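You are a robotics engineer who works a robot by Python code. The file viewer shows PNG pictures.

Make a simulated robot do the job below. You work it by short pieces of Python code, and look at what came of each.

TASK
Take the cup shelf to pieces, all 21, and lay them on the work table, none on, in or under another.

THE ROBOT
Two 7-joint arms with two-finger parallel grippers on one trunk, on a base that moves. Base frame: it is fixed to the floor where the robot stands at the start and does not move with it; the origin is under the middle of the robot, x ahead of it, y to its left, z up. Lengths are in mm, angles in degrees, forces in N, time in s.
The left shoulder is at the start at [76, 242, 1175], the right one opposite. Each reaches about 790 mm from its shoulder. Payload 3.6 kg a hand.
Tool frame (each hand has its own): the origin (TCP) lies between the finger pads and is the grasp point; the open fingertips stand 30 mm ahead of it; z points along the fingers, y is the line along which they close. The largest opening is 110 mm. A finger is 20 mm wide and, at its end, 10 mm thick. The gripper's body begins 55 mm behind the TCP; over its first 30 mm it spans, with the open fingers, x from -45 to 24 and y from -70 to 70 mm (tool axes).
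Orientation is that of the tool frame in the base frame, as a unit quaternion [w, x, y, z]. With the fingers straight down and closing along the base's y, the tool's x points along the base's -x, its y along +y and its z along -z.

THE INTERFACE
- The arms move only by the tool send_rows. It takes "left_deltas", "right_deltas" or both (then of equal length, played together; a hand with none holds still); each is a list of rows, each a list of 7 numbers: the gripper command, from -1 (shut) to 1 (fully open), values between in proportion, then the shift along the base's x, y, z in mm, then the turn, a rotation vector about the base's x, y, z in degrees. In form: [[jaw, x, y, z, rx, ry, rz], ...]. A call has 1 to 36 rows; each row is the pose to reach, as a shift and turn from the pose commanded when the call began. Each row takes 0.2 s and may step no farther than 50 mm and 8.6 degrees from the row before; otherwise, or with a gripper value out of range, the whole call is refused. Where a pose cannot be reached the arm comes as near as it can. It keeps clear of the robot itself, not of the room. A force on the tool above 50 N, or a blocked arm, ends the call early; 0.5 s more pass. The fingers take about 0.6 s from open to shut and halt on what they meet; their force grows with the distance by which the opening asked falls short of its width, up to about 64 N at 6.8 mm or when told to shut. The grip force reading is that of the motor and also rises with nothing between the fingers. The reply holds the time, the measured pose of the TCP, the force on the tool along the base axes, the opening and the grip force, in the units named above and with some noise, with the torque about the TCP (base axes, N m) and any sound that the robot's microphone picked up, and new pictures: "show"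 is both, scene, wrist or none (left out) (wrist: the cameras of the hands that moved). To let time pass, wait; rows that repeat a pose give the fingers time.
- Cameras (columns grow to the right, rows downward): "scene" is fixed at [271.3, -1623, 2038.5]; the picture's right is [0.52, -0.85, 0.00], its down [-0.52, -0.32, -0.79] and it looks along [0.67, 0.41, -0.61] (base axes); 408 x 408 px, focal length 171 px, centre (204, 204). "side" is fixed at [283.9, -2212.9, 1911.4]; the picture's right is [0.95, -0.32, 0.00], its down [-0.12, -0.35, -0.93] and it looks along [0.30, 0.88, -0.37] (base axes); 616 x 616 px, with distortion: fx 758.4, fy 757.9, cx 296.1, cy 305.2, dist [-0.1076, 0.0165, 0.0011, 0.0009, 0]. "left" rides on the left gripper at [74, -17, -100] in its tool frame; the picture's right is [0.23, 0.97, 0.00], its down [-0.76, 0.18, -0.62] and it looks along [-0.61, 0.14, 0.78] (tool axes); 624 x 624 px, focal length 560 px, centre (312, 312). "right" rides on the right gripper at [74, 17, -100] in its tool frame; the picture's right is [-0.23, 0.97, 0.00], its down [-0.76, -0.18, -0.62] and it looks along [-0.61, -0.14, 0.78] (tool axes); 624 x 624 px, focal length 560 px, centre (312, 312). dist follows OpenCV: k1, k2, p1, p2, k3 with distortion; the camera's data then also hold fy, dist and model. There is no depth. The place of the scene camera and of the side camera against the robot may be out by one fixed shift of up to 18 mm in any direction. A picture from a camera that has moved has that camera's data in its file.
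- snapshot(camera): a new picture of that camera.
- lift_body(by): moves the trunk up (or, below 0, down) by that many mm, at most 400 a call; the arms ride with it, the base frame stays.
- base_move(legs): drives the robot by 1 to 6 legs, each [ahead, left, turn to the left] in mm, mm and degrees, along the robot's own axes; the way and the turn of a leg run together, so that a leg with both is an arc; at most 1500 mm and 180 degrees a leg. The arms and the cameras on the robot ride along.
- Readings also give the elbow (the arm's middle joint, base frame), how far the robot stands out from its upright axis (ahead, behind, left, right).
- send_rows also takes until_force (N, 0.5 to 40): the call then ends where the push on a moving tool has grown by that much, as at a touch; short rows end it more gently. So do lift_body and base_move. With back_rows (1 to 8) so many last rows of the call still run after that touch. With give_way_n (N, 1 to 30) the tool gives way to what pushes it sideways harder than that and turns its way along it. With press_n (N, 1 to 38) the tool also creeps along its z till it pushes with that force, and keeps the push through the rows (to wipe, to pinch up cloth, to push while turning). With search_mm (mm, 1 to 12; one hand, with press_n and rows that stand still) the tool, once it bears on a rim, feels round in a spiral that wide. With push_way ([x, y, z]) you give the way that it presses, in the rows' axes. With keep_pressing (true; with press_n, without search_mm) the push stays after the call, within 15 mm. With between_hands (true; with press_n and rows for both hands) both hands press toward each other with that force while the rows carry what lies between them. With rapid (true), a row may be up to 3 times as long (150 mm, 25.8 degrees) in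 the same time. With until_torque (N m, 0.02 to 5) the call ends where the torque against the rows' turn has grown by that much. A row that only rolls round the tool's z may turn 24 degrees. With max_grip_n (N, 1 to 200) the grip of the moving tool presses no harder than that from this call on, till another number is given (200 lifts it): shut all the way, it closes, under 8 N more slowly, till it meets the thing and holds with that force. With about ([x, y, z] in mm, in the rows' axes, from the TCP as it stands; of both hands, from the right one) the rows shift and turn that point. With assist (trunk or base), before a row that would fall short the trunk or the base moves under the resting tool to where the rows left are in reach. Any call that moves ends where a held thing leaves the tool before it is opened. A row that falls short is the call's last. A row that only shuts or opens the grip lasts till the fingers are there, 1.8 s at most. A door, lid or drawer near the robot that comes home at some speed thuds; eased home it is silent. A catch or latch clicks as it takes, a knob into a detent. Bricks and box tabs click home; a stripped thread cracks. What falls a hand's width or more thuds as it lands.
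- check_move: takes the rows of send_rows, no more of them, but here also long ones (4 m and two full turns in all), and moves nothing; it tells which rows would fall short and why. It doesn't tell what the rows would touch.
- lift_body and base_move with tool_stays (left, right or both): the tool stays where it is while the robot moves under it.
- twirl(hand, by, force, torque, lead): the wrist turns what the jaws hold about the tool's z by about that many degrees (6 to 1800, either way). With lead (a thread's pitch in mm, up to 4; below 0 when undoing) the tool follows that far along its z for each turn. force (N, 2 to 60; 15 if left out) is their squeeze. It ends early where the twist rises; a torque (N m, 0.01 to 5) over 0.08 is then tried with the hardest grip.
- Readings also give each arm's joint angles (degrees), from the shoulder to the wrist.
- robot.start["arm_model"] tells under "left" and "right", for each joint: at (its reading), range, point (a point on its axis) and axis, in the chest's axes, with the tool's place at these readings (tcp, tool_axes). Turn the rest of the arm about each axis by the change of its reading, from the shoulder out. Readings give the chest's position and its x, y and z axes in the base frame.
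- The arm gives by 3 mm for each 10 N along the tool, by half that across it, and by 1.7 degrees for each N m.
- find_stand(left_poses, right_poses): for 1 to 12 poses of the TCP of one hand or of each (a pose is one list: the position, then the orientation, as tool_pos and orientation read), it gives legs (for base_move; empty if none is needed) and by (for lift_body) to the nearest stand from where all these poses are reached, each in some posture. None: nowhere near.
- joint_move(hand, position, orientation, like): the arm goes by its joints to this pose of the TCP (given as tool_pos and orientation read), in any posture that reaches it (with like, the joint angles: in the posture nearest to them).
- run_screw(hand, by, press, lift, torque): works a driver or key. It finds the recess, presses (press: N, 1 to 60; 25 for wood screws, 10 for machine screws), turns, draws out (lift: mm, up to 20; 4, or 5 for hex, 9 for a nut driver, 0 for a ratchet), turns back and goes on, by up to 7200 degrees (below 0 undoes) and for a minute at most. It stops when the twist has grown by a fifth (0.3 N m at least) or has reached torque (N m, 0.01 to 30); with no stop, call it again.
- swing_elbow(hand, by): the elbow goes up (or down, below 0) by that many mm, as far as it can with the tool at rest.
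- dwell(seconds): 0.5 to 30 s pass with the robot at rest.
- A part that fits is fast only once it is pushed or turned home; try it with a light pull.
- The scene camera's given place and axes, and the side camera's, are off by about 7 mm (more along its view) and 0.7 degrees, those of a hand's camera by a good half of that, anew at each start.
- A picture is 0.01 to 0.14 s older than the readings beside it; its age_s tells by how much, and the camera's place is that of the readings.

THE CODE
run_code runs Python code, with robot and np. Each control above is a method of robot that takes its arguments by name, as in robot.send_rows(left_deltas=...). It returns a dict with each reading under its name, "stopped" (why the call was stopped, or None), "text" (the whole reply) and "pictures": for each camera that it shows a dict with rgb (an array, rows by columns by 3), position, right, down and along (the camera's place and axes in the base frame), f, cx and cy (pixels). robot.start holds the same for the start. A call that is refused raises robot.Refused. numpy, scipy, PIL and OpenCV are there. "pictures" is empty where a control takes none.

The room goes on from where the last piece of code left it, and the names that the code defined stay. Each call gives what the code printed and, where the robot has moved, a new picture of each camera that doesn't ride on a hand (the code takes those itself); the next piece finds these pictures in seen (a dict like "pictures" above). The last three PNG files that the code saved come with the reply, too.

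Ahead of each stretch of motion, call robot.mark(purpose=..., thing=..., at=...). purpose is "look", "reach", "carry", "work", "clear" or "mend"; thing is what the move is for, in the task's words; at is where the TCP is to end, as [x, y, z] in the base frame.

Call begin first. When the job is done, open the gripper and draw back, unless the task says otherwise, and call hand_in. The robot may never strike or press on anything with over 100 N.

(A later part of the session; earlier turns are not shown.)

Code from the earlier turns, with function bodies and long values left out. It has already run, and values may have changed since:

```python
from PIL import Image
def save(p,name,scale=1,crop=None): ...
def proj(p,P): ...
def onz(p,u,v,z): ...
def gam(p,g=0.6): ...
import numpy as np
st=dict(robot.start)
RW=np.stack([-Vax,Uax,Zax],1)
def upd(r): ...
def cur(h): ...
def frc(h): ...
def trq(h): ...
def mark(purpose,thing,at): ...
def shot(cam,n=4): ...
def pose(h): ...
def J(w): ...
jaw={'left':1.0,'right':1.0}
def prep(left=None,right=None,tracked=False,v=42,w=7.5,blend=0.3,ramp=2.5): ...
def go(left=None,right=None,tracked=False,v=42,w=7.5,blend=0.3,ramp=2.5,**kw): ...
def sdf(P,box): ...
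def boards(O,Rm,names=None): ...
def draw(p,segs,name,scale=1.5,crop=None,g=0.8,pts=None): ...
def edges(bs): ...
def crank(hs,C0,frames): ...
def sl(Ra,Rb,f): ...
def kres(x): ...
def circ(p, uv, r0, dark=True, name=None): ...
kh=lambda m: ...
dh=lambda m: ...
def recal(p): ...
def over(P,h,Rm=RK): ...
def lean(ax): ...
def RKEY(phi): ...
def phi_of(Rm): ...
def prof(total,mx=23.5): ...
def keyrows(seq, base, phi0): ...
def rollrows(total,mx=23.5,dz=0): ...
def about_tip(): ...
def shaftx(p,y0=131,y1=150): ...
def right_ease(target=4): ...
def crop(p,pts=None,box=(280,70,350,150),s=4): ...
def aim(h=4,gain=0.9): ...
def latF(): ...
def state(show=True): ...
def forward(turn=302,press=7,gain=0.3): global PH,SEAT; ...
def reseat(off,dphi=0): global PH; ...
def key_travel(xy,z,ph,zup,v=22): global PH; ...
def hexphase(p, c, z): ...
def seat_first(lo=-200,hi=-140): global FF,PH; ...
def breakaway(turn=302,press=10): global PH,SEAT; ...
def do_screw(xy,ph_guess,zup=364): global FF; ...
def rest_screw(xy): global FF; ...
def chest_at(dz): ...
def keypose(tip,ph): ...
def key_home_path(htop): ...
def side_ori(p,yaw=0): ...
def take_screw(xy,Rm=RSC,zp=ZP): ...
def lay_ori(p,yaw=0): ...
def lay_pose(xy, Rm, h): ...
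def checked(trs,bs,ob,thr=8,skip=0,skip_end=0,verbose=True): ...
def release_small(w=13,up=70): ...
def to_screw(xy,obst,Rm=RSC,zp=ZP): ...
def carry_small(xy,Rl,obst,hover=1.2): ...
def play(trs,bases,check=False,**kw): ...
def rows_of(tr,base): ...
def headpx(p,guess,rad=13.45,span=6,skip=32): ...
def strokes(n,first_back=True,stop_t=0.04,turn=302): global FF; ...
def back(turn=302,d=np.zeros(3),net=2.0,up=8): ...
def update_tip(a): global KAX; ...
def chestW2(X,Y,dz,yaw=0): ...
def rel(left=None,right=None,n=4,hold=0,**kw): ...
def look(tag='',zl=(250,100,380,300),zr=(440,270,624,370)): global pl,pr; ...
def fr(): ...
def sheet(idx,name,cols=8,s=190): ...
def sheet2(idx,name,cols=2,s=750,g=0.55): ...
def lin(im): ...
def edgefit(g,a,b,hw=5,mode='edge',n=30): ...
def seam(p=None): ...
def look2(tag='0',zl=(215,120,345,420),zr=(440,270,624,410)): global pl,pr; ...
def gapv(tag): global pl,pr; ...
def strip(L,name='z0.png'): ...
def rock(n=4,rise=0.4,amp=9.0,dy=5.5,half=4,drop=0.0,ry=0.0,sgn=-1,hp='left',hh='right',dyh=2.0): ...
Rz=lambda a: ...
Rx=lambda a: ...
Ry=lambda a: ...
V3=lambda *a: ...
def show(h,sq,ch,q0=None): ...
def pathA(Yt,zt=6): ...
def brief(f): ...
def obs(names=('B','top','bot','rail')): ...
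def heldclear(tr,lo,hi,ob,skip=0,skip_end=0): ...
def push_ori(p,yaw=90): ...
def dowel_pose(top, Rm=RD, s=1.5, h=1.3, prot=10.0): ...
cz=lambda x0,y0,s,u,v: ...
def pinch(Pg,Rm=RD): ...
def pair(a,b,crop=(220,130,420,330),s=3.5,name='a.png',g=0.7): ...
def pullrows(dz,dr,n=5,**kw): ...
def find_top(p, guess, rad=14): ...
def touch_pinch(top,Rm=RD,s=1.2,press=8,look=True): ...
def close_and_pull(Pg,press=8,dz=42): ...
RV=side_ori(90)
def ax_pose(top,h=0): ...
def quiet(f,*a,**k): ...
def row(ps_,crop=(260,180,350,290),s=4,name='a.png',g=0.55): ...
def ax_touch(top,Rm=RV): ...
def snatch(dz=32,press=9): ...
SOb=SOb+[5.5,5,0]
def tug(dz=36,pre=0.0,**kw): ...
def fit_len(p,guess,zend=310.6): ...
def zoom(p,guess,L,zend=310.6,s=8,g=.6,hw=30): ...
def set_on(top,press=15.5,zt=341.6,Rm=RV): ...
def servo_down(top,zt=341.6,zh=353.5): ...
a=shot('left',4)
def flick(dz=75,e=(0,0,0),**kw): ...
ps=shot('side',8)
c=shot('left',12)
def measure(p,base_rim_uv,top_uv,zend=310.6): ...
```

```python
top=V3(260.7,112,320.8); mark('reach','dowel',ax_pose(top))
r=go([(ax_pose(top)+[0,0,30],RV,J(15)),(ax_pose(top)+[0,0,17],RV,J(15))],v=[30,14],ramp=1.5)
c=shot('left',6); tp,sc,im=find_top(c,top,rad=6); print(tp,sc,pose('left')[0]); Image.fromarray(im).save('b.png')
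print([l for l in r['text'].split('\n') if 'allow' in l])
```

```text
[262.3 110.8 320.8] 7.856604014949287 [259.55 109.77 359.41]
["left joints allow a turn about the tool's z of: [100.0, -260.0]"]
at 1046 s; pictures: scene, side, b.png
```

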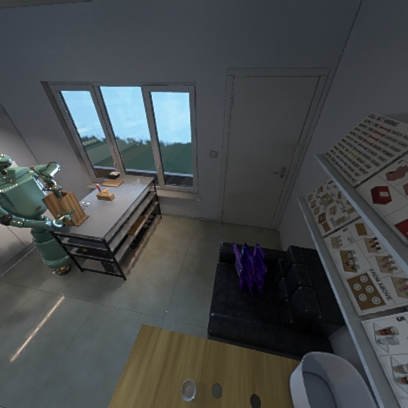

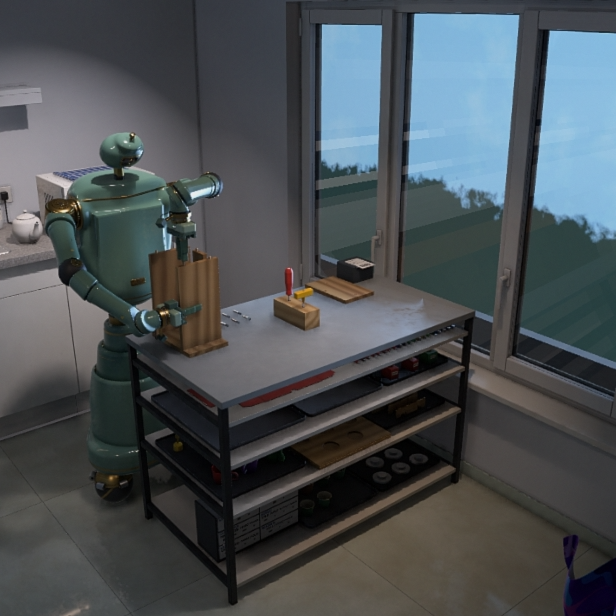

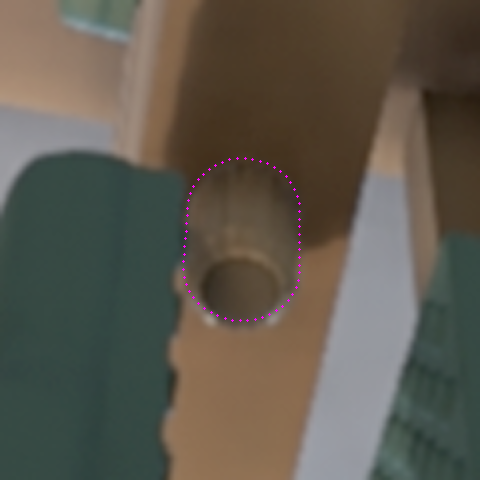

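```python
top=V3(tp[0],tp[1]+0.3,320.8)
Pg,r=ax_touch(top); a=shot('left',4)
t,R=pose('left'); e=Pg-t; e[2]=0.4; print(e)
if r['stopped'] and np.abs(e).max()<3:
    d=[float(x) for x in RW@e]; mark('work','dowel',t+[0,0,5]); jaw['left']=-1
    r=upd(robot.send_rows(left_deltas=[[J(13)]+d+[0,0,0],[-1]+d+[0,0,0]],right_deltas=[[-1,0,0,-2,0,0,0],[-1,0,0,-4,0,0,0]])); fr(); b=shot('left',4)
    r=upd(robot.send_rows(left_deltas=[[-1,0,0,1.0*(i+1),0,0,23.5*(i+1)] for i in range(4)])); print(r['stopped']); fr(); c=shot('left',4); print(pose('left')[0])
    row([a,b,c],crop=(255,165,365,295),s=4.5,g=.5)
```

```text
touch True err [1.09 2.5  0.62] [-0.58  0.74  1.4 ]
[-1.09 -2.5   0.4 ]
  left [264.3 112.3 341. ] F [1.8 2.2 0.5] M [-0.09 -0.04 -0.02] z [-0.  0. -1.] x [ 0. -1. -0.] w 5.8
  right [262.6 132.5 155.1] F [-4.4 -2.6 11.3] M [-0.74  0.13 -0.08] z [-0.04  1.    0.03] x [-0.    0.03 -1.  ] w 15.4
None
  left [264.1 113.3 342.3] F [ 4.4  2.8 -7.5] M [ 0.09 -0.1  -0.05] z [ 0.  0. -1.] x [1.   0.07 0.  ] w 5.8
  right [262.7 132.3 155. ] F [-3.5 -1.6 11.1] M [-0.13 -0.05  0.35] z [-0.03  1.    0.03] x [ 0.    0.03 -1.  ] w 15.4
[261.72 110.93 340.97]
at 1050 s; pictures: scene, side, a.png
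```

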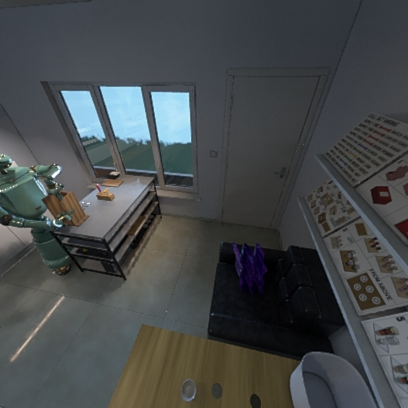

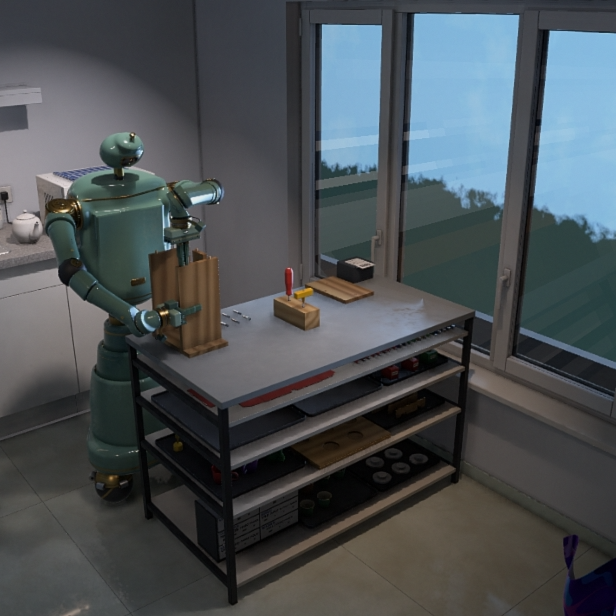

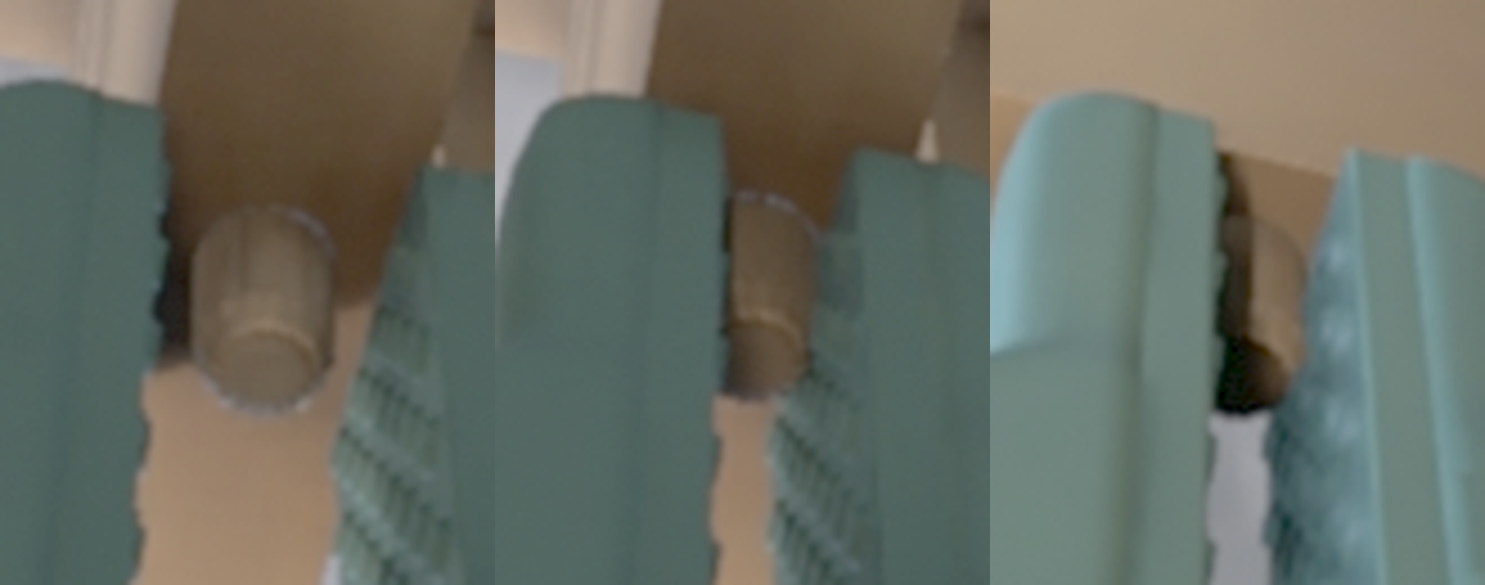

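```python
ims=[c]
for k in range(2):
    r=upd(robot.dwell(seconds=0.7)); print(round(st['clock'],2),frc('left'),trq('left'),st['left_gripper_width'],pose('left')[0],cur('left')[0]); ims.append(shot('left',4))
row(ims,crop=(255,165,365,295),s=4.5,g=.5)
```

```text
1050.3 [ 1.05  4.4  -2.5 ] [ 0.07 -0.01 -0.02] 5.8 [262.36 111.42 344.32] [263.21 111.63 343.83]
1051.0 [-1.75  3.4  -1.8 ] [0.13 0.04 0.01] 5.8 [260.39 110.72 344.52] [263.82 111.84 343.83]
at 1051 s; pictures: scene, side, a.png
```

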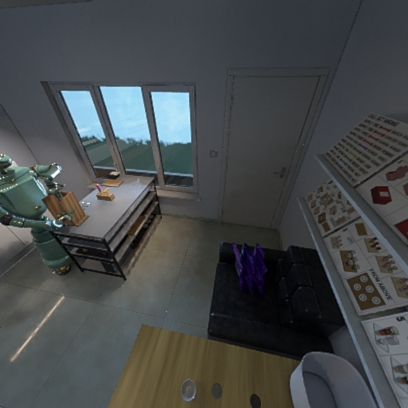

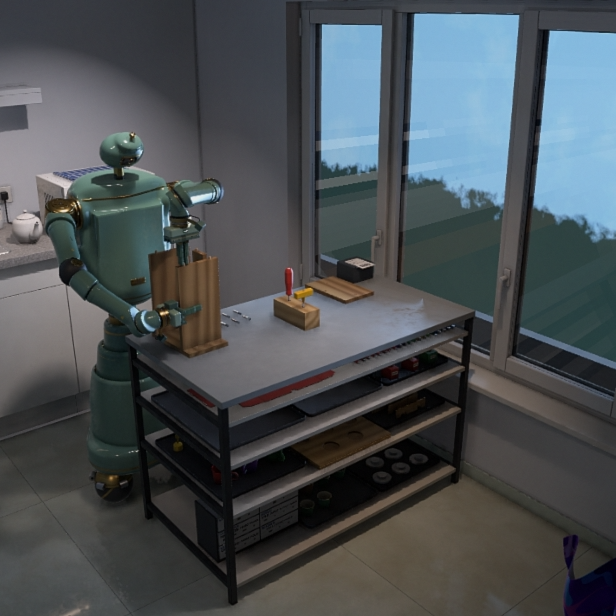

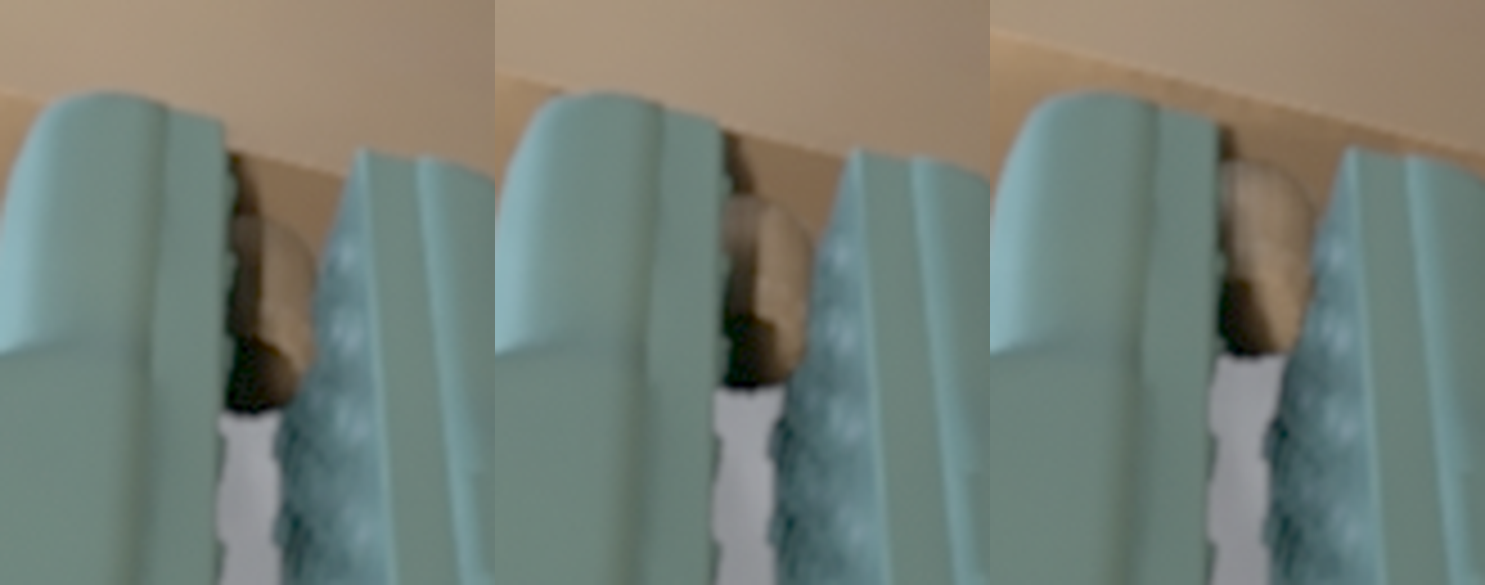

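```python
t,R=pose('left'); d=RW@V3(3,0,-2.5)
r=upd(robot.send_rows(left_deltas=[[-1]+[float(x) for x in d]+[0,0,0]]*5,max_grip_n=22)); fr(); print(st['left_grasp_force'],pose('left')[0]); ims=[shot('left',3)]
r=upd(robot.send_rows(left_deltas=[[-1,0,0,4,0,0,0]])); print(round(st['clock'],2),frc('left'),st['left_gripper_width'],pose('left')[0],cur('left')[0]); ims.append(shot('left',3))
for k in range(2):
    r=upd(robot.dwell(seconds=0.5)); print(round(st['clock'],2),frc('left'),trq('left'),st['left_gripper_width'],pose('left')[0],cur('left')[0])
ims.append(shot('left',4))
row(ims,crop=(255,165,365,295),s=4.5,g=.5)
```

```text
left [264.7 112.7 342.3] F [-2.8  2.9 -1.6] M [ 0.07  0.04 -0.01] z [-0. -0. -1.] x [ 1.    0.07 -0.  ] w 6.3
  right [263.2 131.7 153.7] F [ 0.5 -3.3  7.7] M [ 0.3  -0.    0.29] z [-0.03  1.    0.03] x [-0.    0.03 -1.  ] w 15.4
23.4 [264.26 110.6  341.89]
1053.0 [-0.13  3.77 -6.9 ] 6.3 [263.43 110.92 343.94] [265.78 111.66 343.93]
1053.5 [ 1.28  3.26 -4.5 ] [ 0.07 -0.06  0.03] 6.3 [264.6  110.94 345.38] [265.7  111.16 346.83]
1054.0 [ 0.6   3.72 -3.8 ] [ 0.06 -0.05  0.  ] 6.3 [264.63 110.91 345.73] [265.67 111.07 347.13]
at 1054 s; pictures: scene, side, a.png
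```

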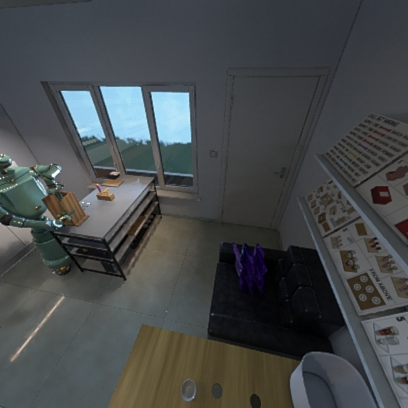

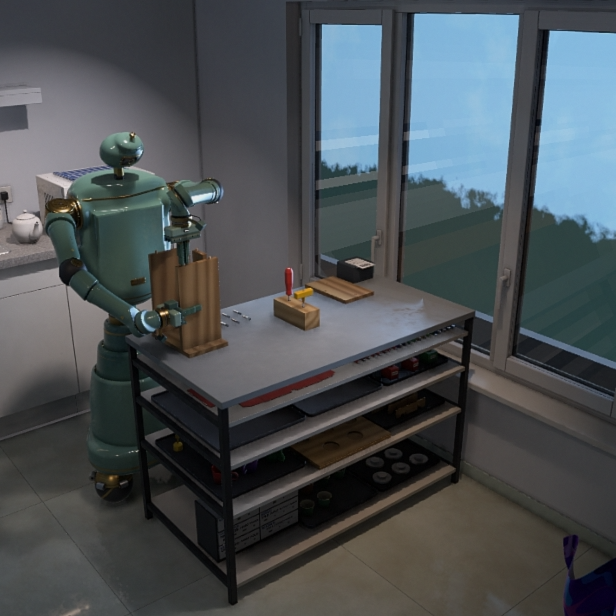

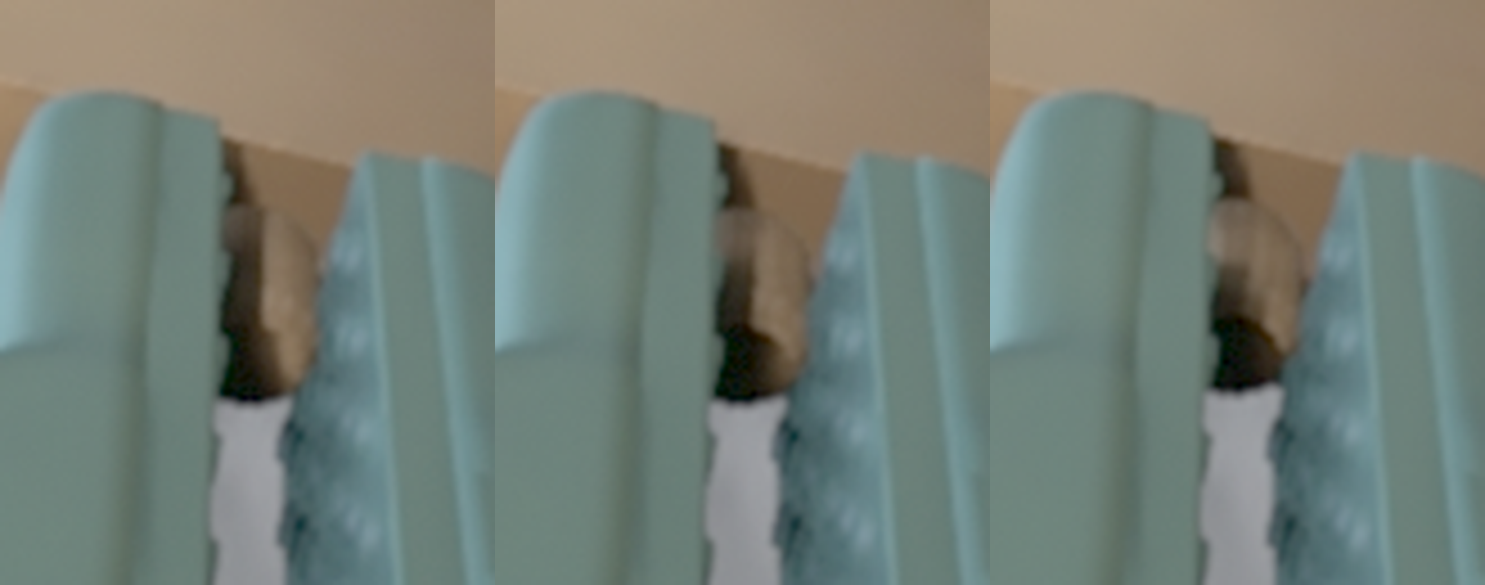

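```python
def rd(tag=''):
    print(tag,round(st['clock'],2),'F',frc('left'),'w',st['left_gripper_width'],'g',st['left_grasp_force'],'z %.2f %.2f'%(pose('left')[0][2],cur('left')[0][2]),'Fr',frc('right')[2].round(1),'zr %.2f'%cur('right')[0][2])
r=upd(robot.send_rows(left_deltas=[[-1,0,0,-6,0,0,0]]*4,right_deltas=[[-1,0,0,-5,0,0,0]]*4)); rd('down'); ims=[shot('left',3)]
r=upd(robot.send_rows(left_deltas=[[-1,0,0,7,0,0,0]])); rd('up')
for k in range(4):
    r=upd(robot.dwell(seconds=0.5)); rd(); ims.append(shot('left',3))
    if st['left_gripper_width']<5.5: break
row(ims,crop=(270,165,350,295),s=3.5,g=.5)
```

```text
down 1054.9 F [0.58 3.09 9.9 ] w 6.3 g 23.3 z 346.04 345.53 Fr 21.3 zr 153.63
up 1055.6 F [-0.11  3.23 -3.8 ] w 6.3 g 23.4 z 345.82 346.13 Fr 22.5 zr 153.63
 1056.1 F [-0.78  3.15 -3.5 ] w 6.3 g 23.0 z 346.97 347.63 Fr 21.4 zr 153.53
 1056.6 F [ 1.15  3.2  -2.1 ] w 6.2 g 22.1 z 347.16 347.53 Fr 21.4 zr 153.53
 1057.1 F [-0.73  3.88  1.3 ] w 5.0 g 17.0 z 349.11 350.13 Fr 19.8 zr 153.43
at 1057 s; pictures: scene, side, a.png
```

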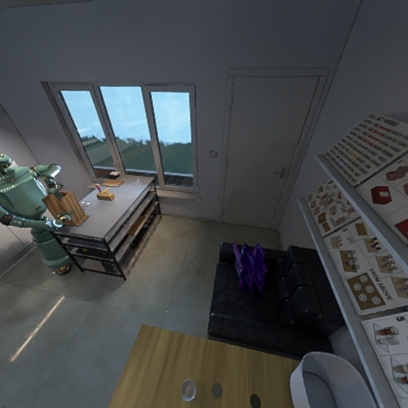

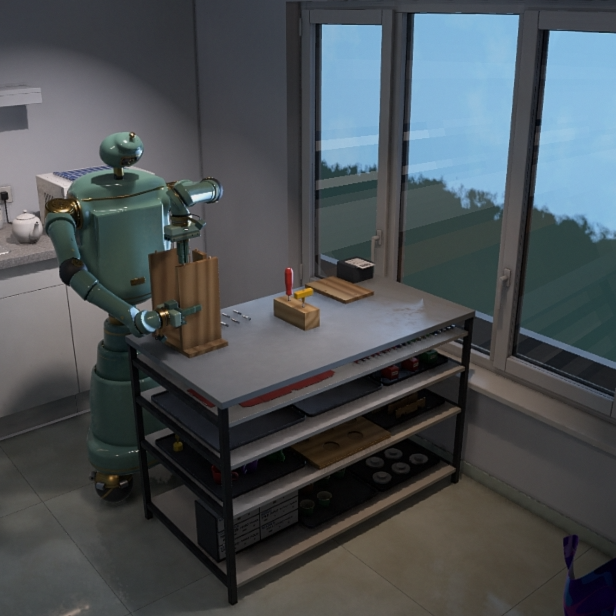

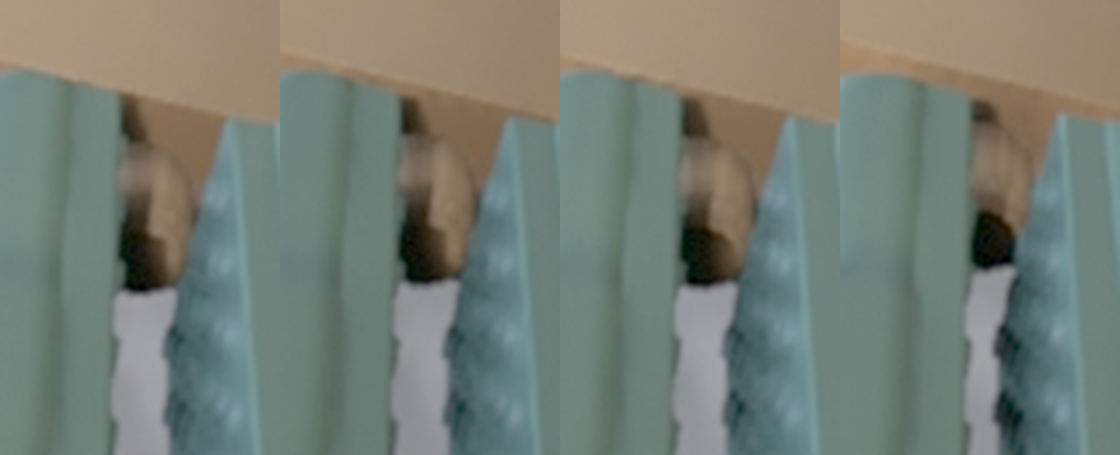

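```python
mark('reach','dowel',[262,232,322])
r=upd(robot.send_rows(left_deltas=[[J(16),0,0,0,0,0,0]],max_grip_n=200)); jaw['left']=J(16)
SOb=SOb+[6.5,0,0]
RH=side_ori(3); tb=V3(260,215,320.8)
def hz_pose(top,back=12,h=0,Rm=RH):
    # the finger's lower edge passes the dowel's axis h over the board's end, `back` mm behind the tip
    return V3(top[0],top[1],top[2]-10.2+h)-Rm@np.array([-10,0,30.-back])
t,R=pose('left'); Pg=hz_pose(tb)
wl=[(t+[0,5,25],R,J(16)),(V3(260,190,385),side_ori(65),J(18)),(V3(260,255,360),side_ori(20),J(20)),(Pg+[0,14,19],RH,J(20))]
trs,bs=prep(wl,v=35,w=8,ramp=2)
if checked(trs,bs,obs(),thr=3,skip=2):
    play(trs,bs); c=shot('left',6); print(pose('left')[0],st['left_joint angles']); fr()
    tp,sc,im=find_top(c,tb); print(tp,sc); Image.fromarray(im).save('a.png'); save(gam(c,.7),'l.png',1.5)
```

```text
left 23 margin 22 err 0.0 [ 65.  42. -53.  83. -54.  70. -95.] [(('finger', 'top'), 6.5, 20), (('finger', 'rail'), 28.9, 20)]
[260.45 245.09 339.6 ] [61.1, 39.1, -45.3, 83.0, -62.2, 74.2, -92.3]
  left [261.5 245.6 341.1] F [ 0.4 -0.6  0.2] M [ 0.03 -0.    0.01] z [-0.   -1.   -0.06] x [ 0.   -0.06  1.  ] w 18.5
  right [262.6 130.8 152.8] F [-0.7 -4.3 18.3] M [-0.19  0.03  0.33] z [-0.04  1.    0.03] x [-0.    0.03 -1.  ] w 15.4
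[256.6 220.8 320.8] 8.026169821590912
at 1064 s; pictures: scene, side, a.png, l.png
```

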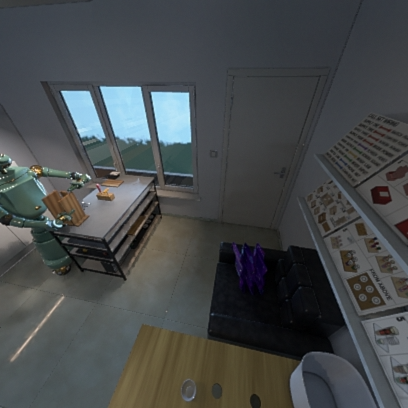

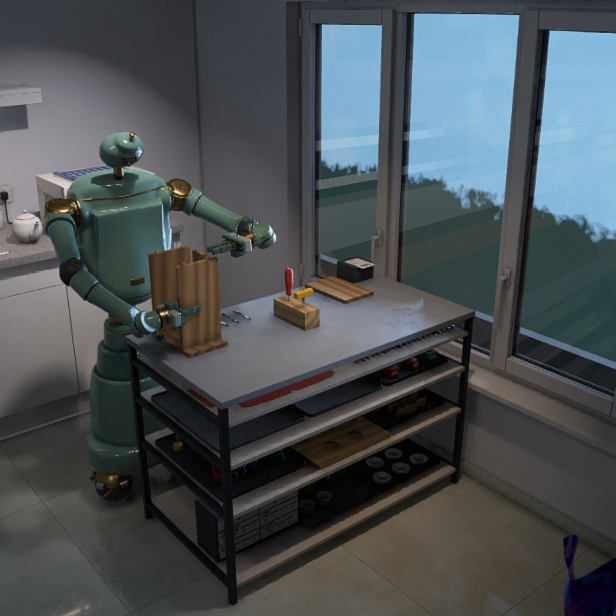

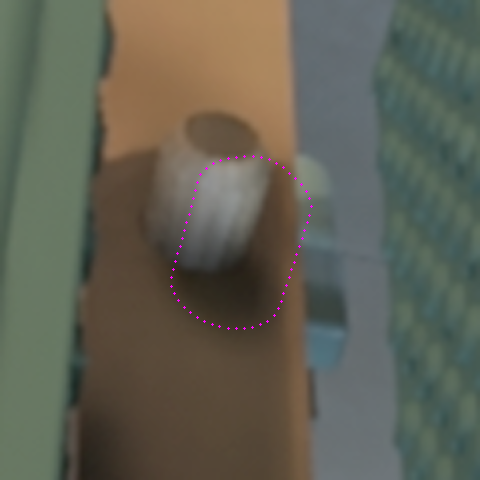

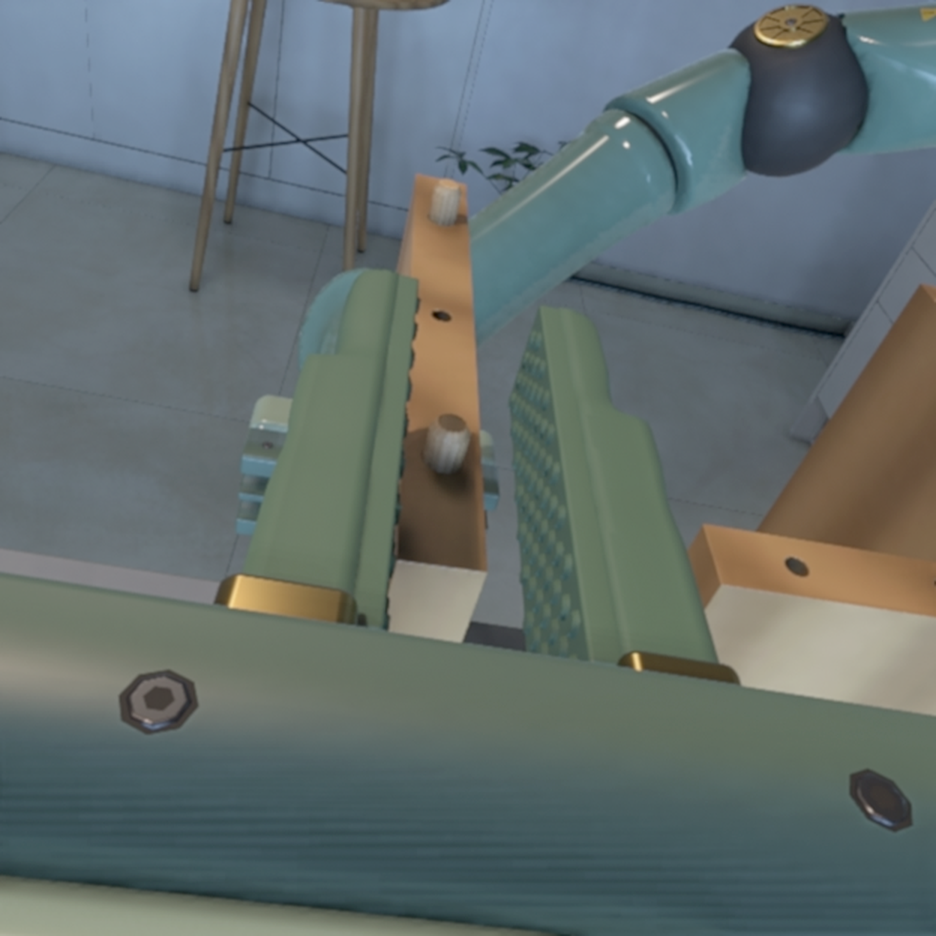

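```python
import inspect
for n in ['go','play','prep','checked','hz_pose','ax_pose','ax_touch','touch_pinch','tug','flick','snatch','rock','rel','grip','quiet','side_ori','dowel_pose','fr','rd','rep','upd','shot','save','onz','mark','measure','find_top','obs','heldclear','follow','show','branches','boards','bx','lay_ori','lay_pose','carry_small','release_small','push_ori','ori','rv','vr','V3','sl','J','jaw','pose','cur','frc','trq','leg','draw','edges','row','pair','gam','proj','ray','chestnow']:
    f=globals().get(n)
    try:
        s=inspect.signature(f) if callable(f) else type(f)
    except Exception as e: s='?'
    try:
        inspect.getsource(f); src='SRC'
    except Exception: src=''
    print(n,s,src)
print(pose('left'),pose('right'))
```

```text
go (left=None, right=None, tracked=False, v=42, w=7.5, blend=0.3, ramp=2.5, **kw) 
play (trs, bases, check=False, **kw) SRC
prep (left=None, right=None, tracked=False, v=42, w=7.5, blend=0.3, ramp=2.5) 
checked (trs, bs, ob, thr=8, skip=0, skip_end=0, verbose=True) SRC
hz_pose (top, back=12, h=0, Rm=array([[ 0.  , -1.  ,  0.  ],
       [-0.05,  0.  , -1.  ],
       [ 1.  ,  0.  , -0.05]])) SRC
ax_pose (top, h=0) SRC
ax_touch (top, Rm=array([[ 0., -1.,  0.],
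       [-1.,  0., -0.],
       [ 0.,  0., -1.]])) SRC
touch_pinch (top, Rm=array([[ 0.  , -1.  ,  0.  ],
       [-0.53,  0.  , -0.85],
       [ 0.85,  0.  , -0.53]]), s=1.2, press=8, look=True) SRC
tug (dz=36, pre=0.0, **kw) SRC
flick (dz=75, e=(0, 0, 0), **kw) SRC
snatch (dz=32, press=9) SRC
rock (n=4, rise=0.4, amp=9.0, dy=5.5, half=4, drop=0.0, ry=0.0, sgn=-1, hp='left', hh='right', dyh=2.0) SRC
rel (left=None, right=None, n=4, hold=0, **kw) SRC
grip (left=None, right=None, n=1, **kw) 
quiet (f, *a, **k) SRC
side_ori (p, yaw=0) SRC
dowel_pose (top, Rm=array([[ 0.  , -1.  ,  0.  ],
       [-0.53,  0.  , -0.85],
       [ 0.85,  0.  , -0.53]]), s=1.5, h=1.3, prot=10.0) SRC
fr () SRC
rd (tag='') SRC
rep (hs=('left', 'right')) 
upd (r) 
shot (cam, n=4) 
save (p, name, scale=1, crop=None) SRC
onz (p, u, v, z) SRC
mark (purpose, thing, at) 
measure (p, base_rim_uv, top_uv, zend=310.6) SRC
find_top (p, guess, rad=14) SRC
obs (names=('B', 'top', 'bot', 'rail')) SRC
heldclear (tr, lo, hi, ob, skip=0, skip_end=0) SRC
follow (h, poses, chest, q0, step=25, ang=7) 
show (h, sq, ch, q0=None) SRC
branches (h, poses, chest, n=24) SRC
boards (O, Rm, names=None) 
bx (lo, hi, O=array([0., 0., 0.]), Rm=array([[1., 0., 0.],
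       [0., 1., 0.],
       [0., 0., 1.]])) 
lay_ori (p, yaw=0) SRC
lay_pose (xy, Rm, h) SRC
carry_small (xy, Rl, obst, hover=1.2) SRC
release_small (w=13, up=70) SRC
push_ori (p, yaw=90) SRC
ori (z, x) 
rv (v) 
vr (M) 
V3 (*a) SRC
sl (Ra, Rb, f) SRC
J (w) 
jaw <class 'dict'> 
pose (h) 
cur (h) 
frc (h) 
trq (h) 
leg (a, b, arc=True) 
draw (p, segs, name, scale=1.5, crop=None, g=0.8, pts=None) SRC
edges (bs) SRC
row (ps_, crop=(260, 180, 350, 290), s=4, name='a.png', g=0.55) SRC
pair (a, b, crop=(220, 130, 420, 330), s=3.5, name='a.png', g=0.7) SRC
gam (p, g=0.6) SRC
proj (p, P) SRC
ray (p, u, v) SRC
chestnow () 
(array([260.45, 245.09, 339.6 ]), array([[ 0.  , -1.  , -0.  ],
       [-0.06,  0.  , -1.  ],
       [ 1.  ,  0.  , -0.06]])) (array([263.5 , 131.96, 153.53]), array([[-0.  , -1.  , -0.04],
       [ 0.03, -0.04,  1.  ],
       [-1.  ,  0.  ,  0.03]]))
at 1064 s; pictures: none, as the robot has not moved
```

```python
pl=shot('left'); pr=shot('right'); ps=shot('side')
save(pl,'a.png',1.5); save(pr,'b.png',1.5); save(ps,'c.png',1.5)
```

```text
at 1064 s; pictures: a.png, b.png, c.png
```

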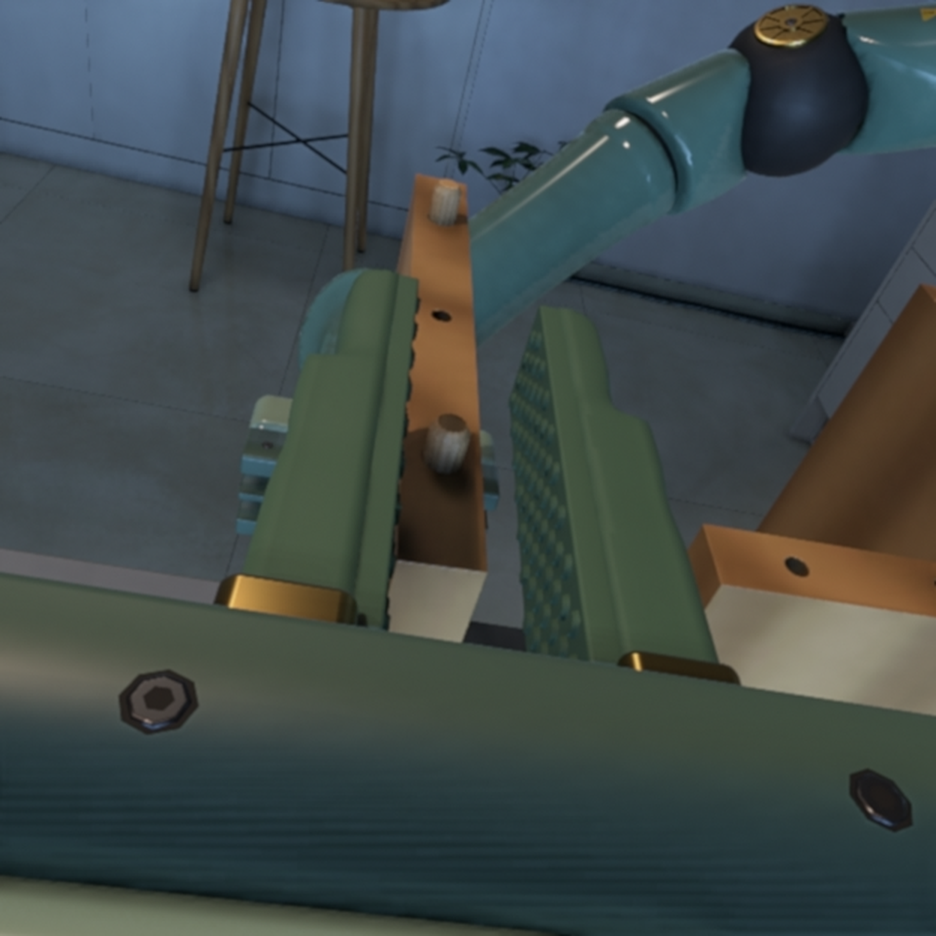

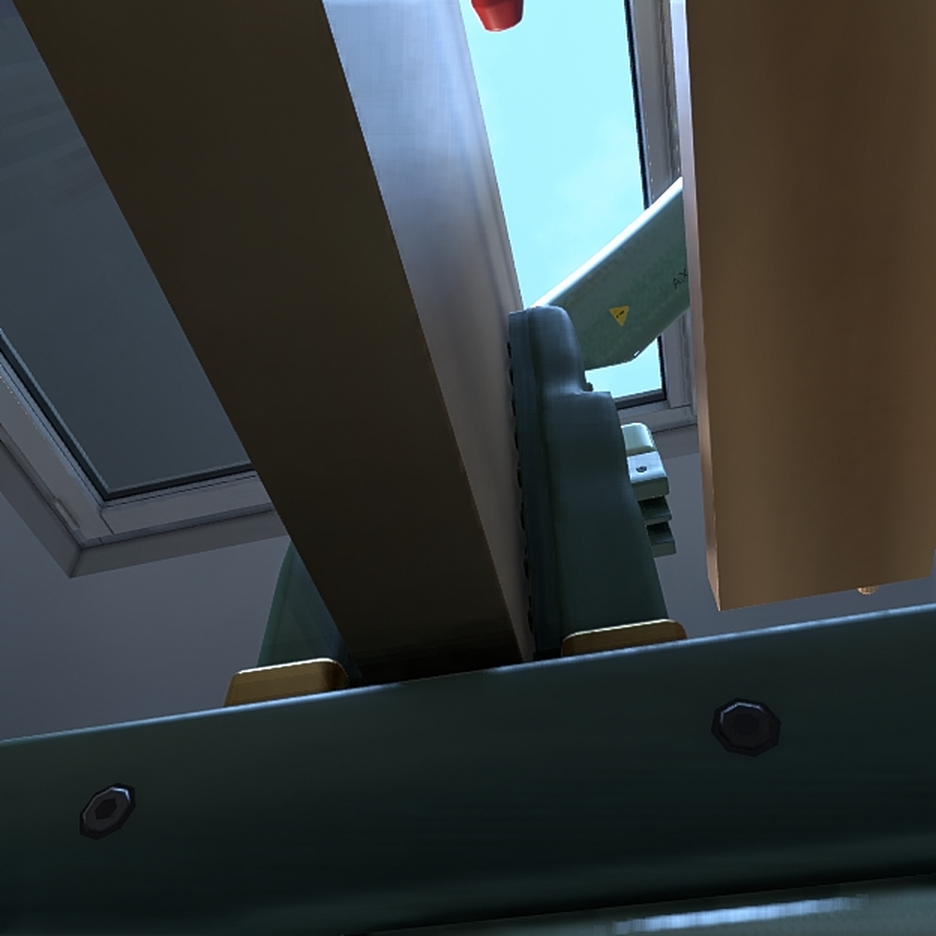

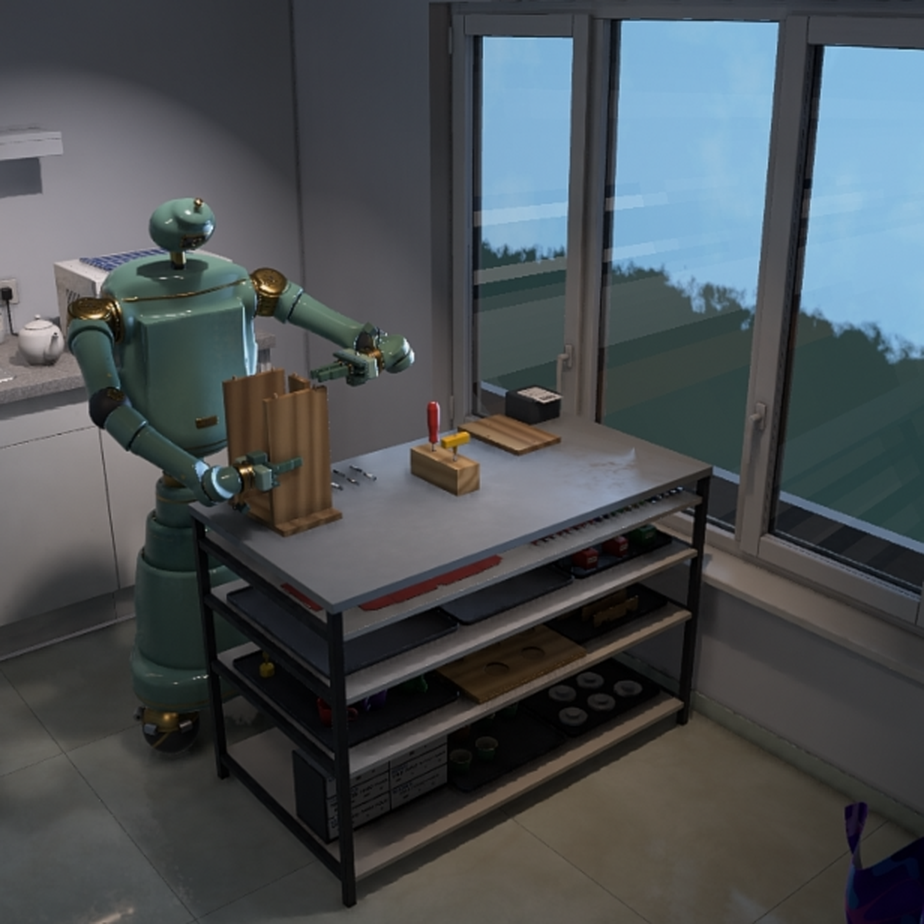

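```python
print(st['right_gripper_width'],st['left_gripper_width'],jaw)
p=pl
save(gam(p,.7),'a.png',6,(240,240,360,400))
f=lambda u,v:(u/1.5-.5,v/1.5-.5)
print(onz(p,*f(451,425),321),onz(p,*f(446,473),311), onz(p,*f(447,183),321), onz(p,*f(396,562),311),onz(p,*f(486,570),311),onz(p,*f(441,316),311))
fr()
```

```text
15.4 18.5 {'left': -0.6363636363636364, 'right': -1}
[259.55 217.45 321.  ] [258.26 219.56 311.  ] [263.76 111.47 321.  ] [266.02 243.91 311.  ] [250.47 242.35 311.  ] [261.33 164.33 311.  ]
  left [261.5 245.6 341.1] F [ 0.4 -0.6  0.2] M [ 0.03 -0.    0.01] z [-0.   -1.   -0.06] x [ 0.   -0.06  1.  ] w 18.5
  right [262.6 130.8 152.8] F [-0.7 -4.3 18.3] M [-0.19  0.03  0.33] z [-0.04  1.    0.03] x [-0.    0.03 -1.  ] w 15.4
at 1064 s; pictures: a.png
```

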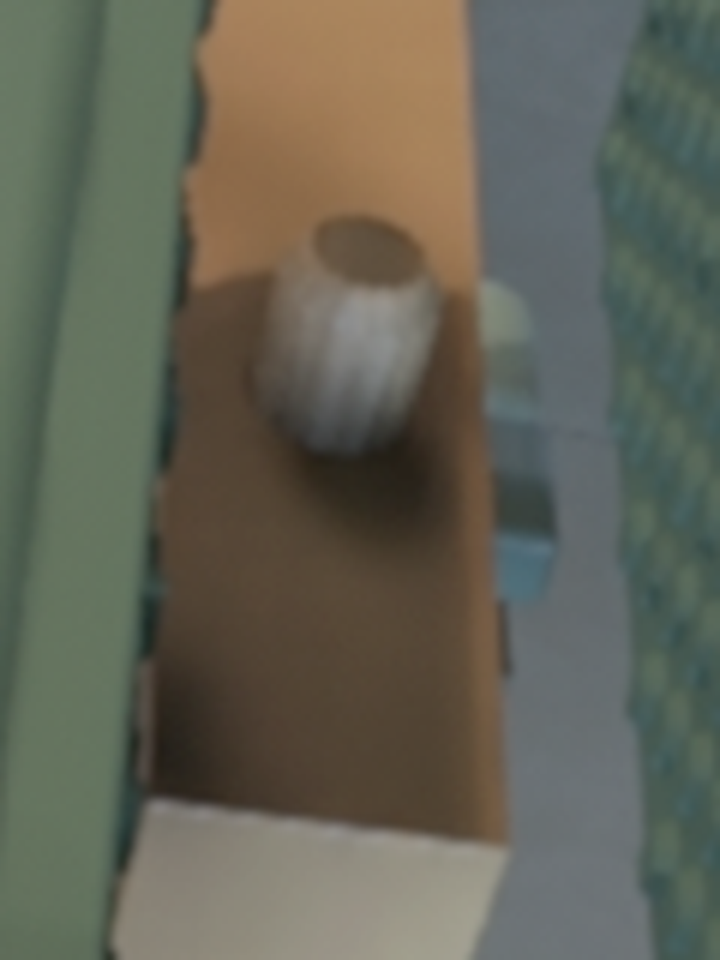

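```python
RH1=side_ori(0.8)
top=V3(259.0,216.0,321.0)
Pg=hz_pose(top,back=29,h=0,Rm=RH1); print(Pg)
mark('reach','dowel',Pg)
t,R=pose('left')
trs,bs=prep([(Pg+[0,4,14],RH1,J(17)),(Pg+[0,0,5],RH1,J(14))],v=[14,8],ramp=1.5,blend=0.25)
ob=obs(('B','bot','rail'))
if checked(trs,bs,ob,thr=4):
    play(trs,bs)
    r=quiet(go,[(Pg+[0,0,-6],RH1,J(13))],v=2.8,ramp=1,blend=0.1,until_force=2.5)
    t,R=pose('left'); print('touch',bool(r['stopped']),'err',t-Pg,frc('left')); fr()
    pl=shot('left'); save(gam(pl,.7),'a.png',1.5)
```

```text
[259.   216.86 320.81]
left 5 margin 59 err 0.0 [ 60.  36. -47.  83. -60.  69. -93.] [(('finger', 'rail'), 27.7, 1), (('body', 'rail'), 37.1, 4)]
touch True err [ 0.15  0.94 -0.3 ] [-0.53  0.3   0.9 ]
  left [261.1 218.1 320.2] F [-0.5  0.3  0.9] M [-0.02  0.04  0.01] z [-0.   -1.   -0.01] x [-0.   -0.01  1.  ] w 13.9
  right [263.  130.9 152.6] F [-2.5 -1.2  2.5] M [-0.04 -0.01  0.22] z [-0.04  1.    0.03] x [-0.    0.03 -1.  ] w 15.4
at 1067 s; pictures: scene, side, a.png
```

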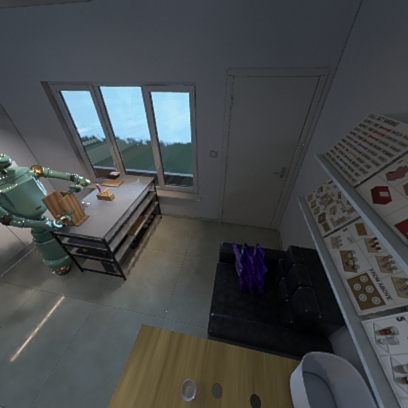

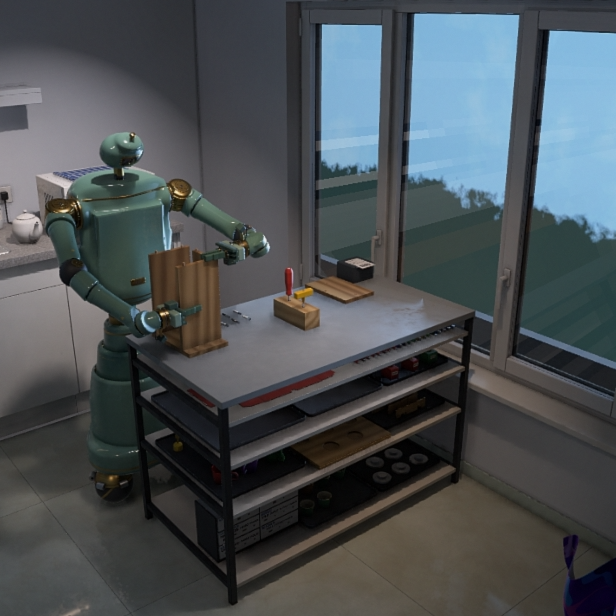

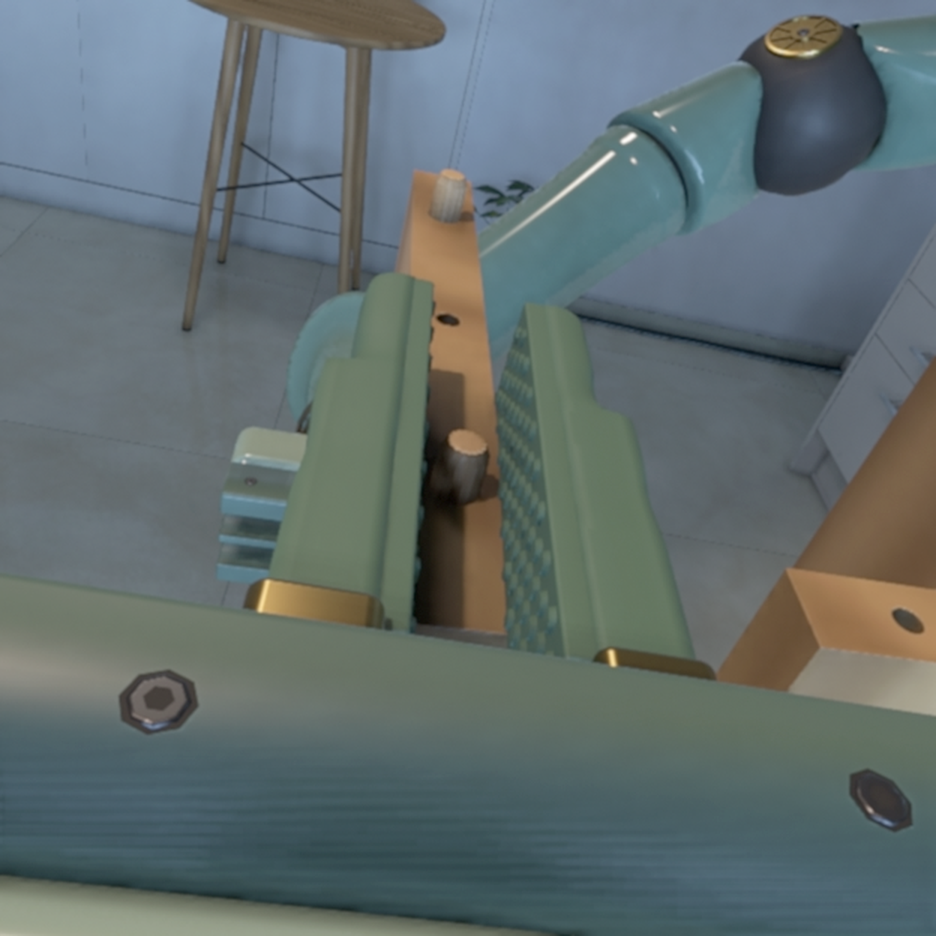

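```python
t,R=pose('left'); mark('work','dowel',t+[0,0,30])
jaw['left']=-1
r=rel(left=[0,0,0.2],right=[0,0,-9],n=3,hold=1); rd('pinch'); fr()
r=rel(left=[0,0,4],n=1); rd('step')
r=upd(robot.dwell(seconds=0.5)); rd('dwell')
pl=shot('left'); save(gam(pl,.7),'a.png',1.5)
```

```text
['stops so far: 1, the hardest at 53 N']
pinch 1068.1 F [1.33 0.16 1.4 ] w 6.0 g 63.9 z 322.30 322.83 Fr 25.3 zr 152.53
  left [259.5 218.6 322.8] F [1.3 0.2 1.4] M [ 0.03 -0.07  0.07] z [-0.   -1.   -0.01] x [-0.01 -0.01  1.  ] w 6.0
  right [263.  130.8 152.5] F [-5.3 -1.7 25.3] M [-0.75  0.17 -0.5 ] z [-0.04  1.    0.03] x [-0.    0.03 -1.  ] w 15.4
['stops so far: 1, the hardest at 53 N']
step 1068.6 F [ 2.85 -0.07 -5.6 ] w 6.0 g 64.0 z 322.85 321.83 Fr 24.8 zr 152.43
dwell 1069.1 F [ 2.54 -4.74 -2.8 ] w 6.0 g 63.9 z 323.85 323.83 Fr 22.7 zr 152.33
at 1069 s; pictures: scene, side, a.png
```

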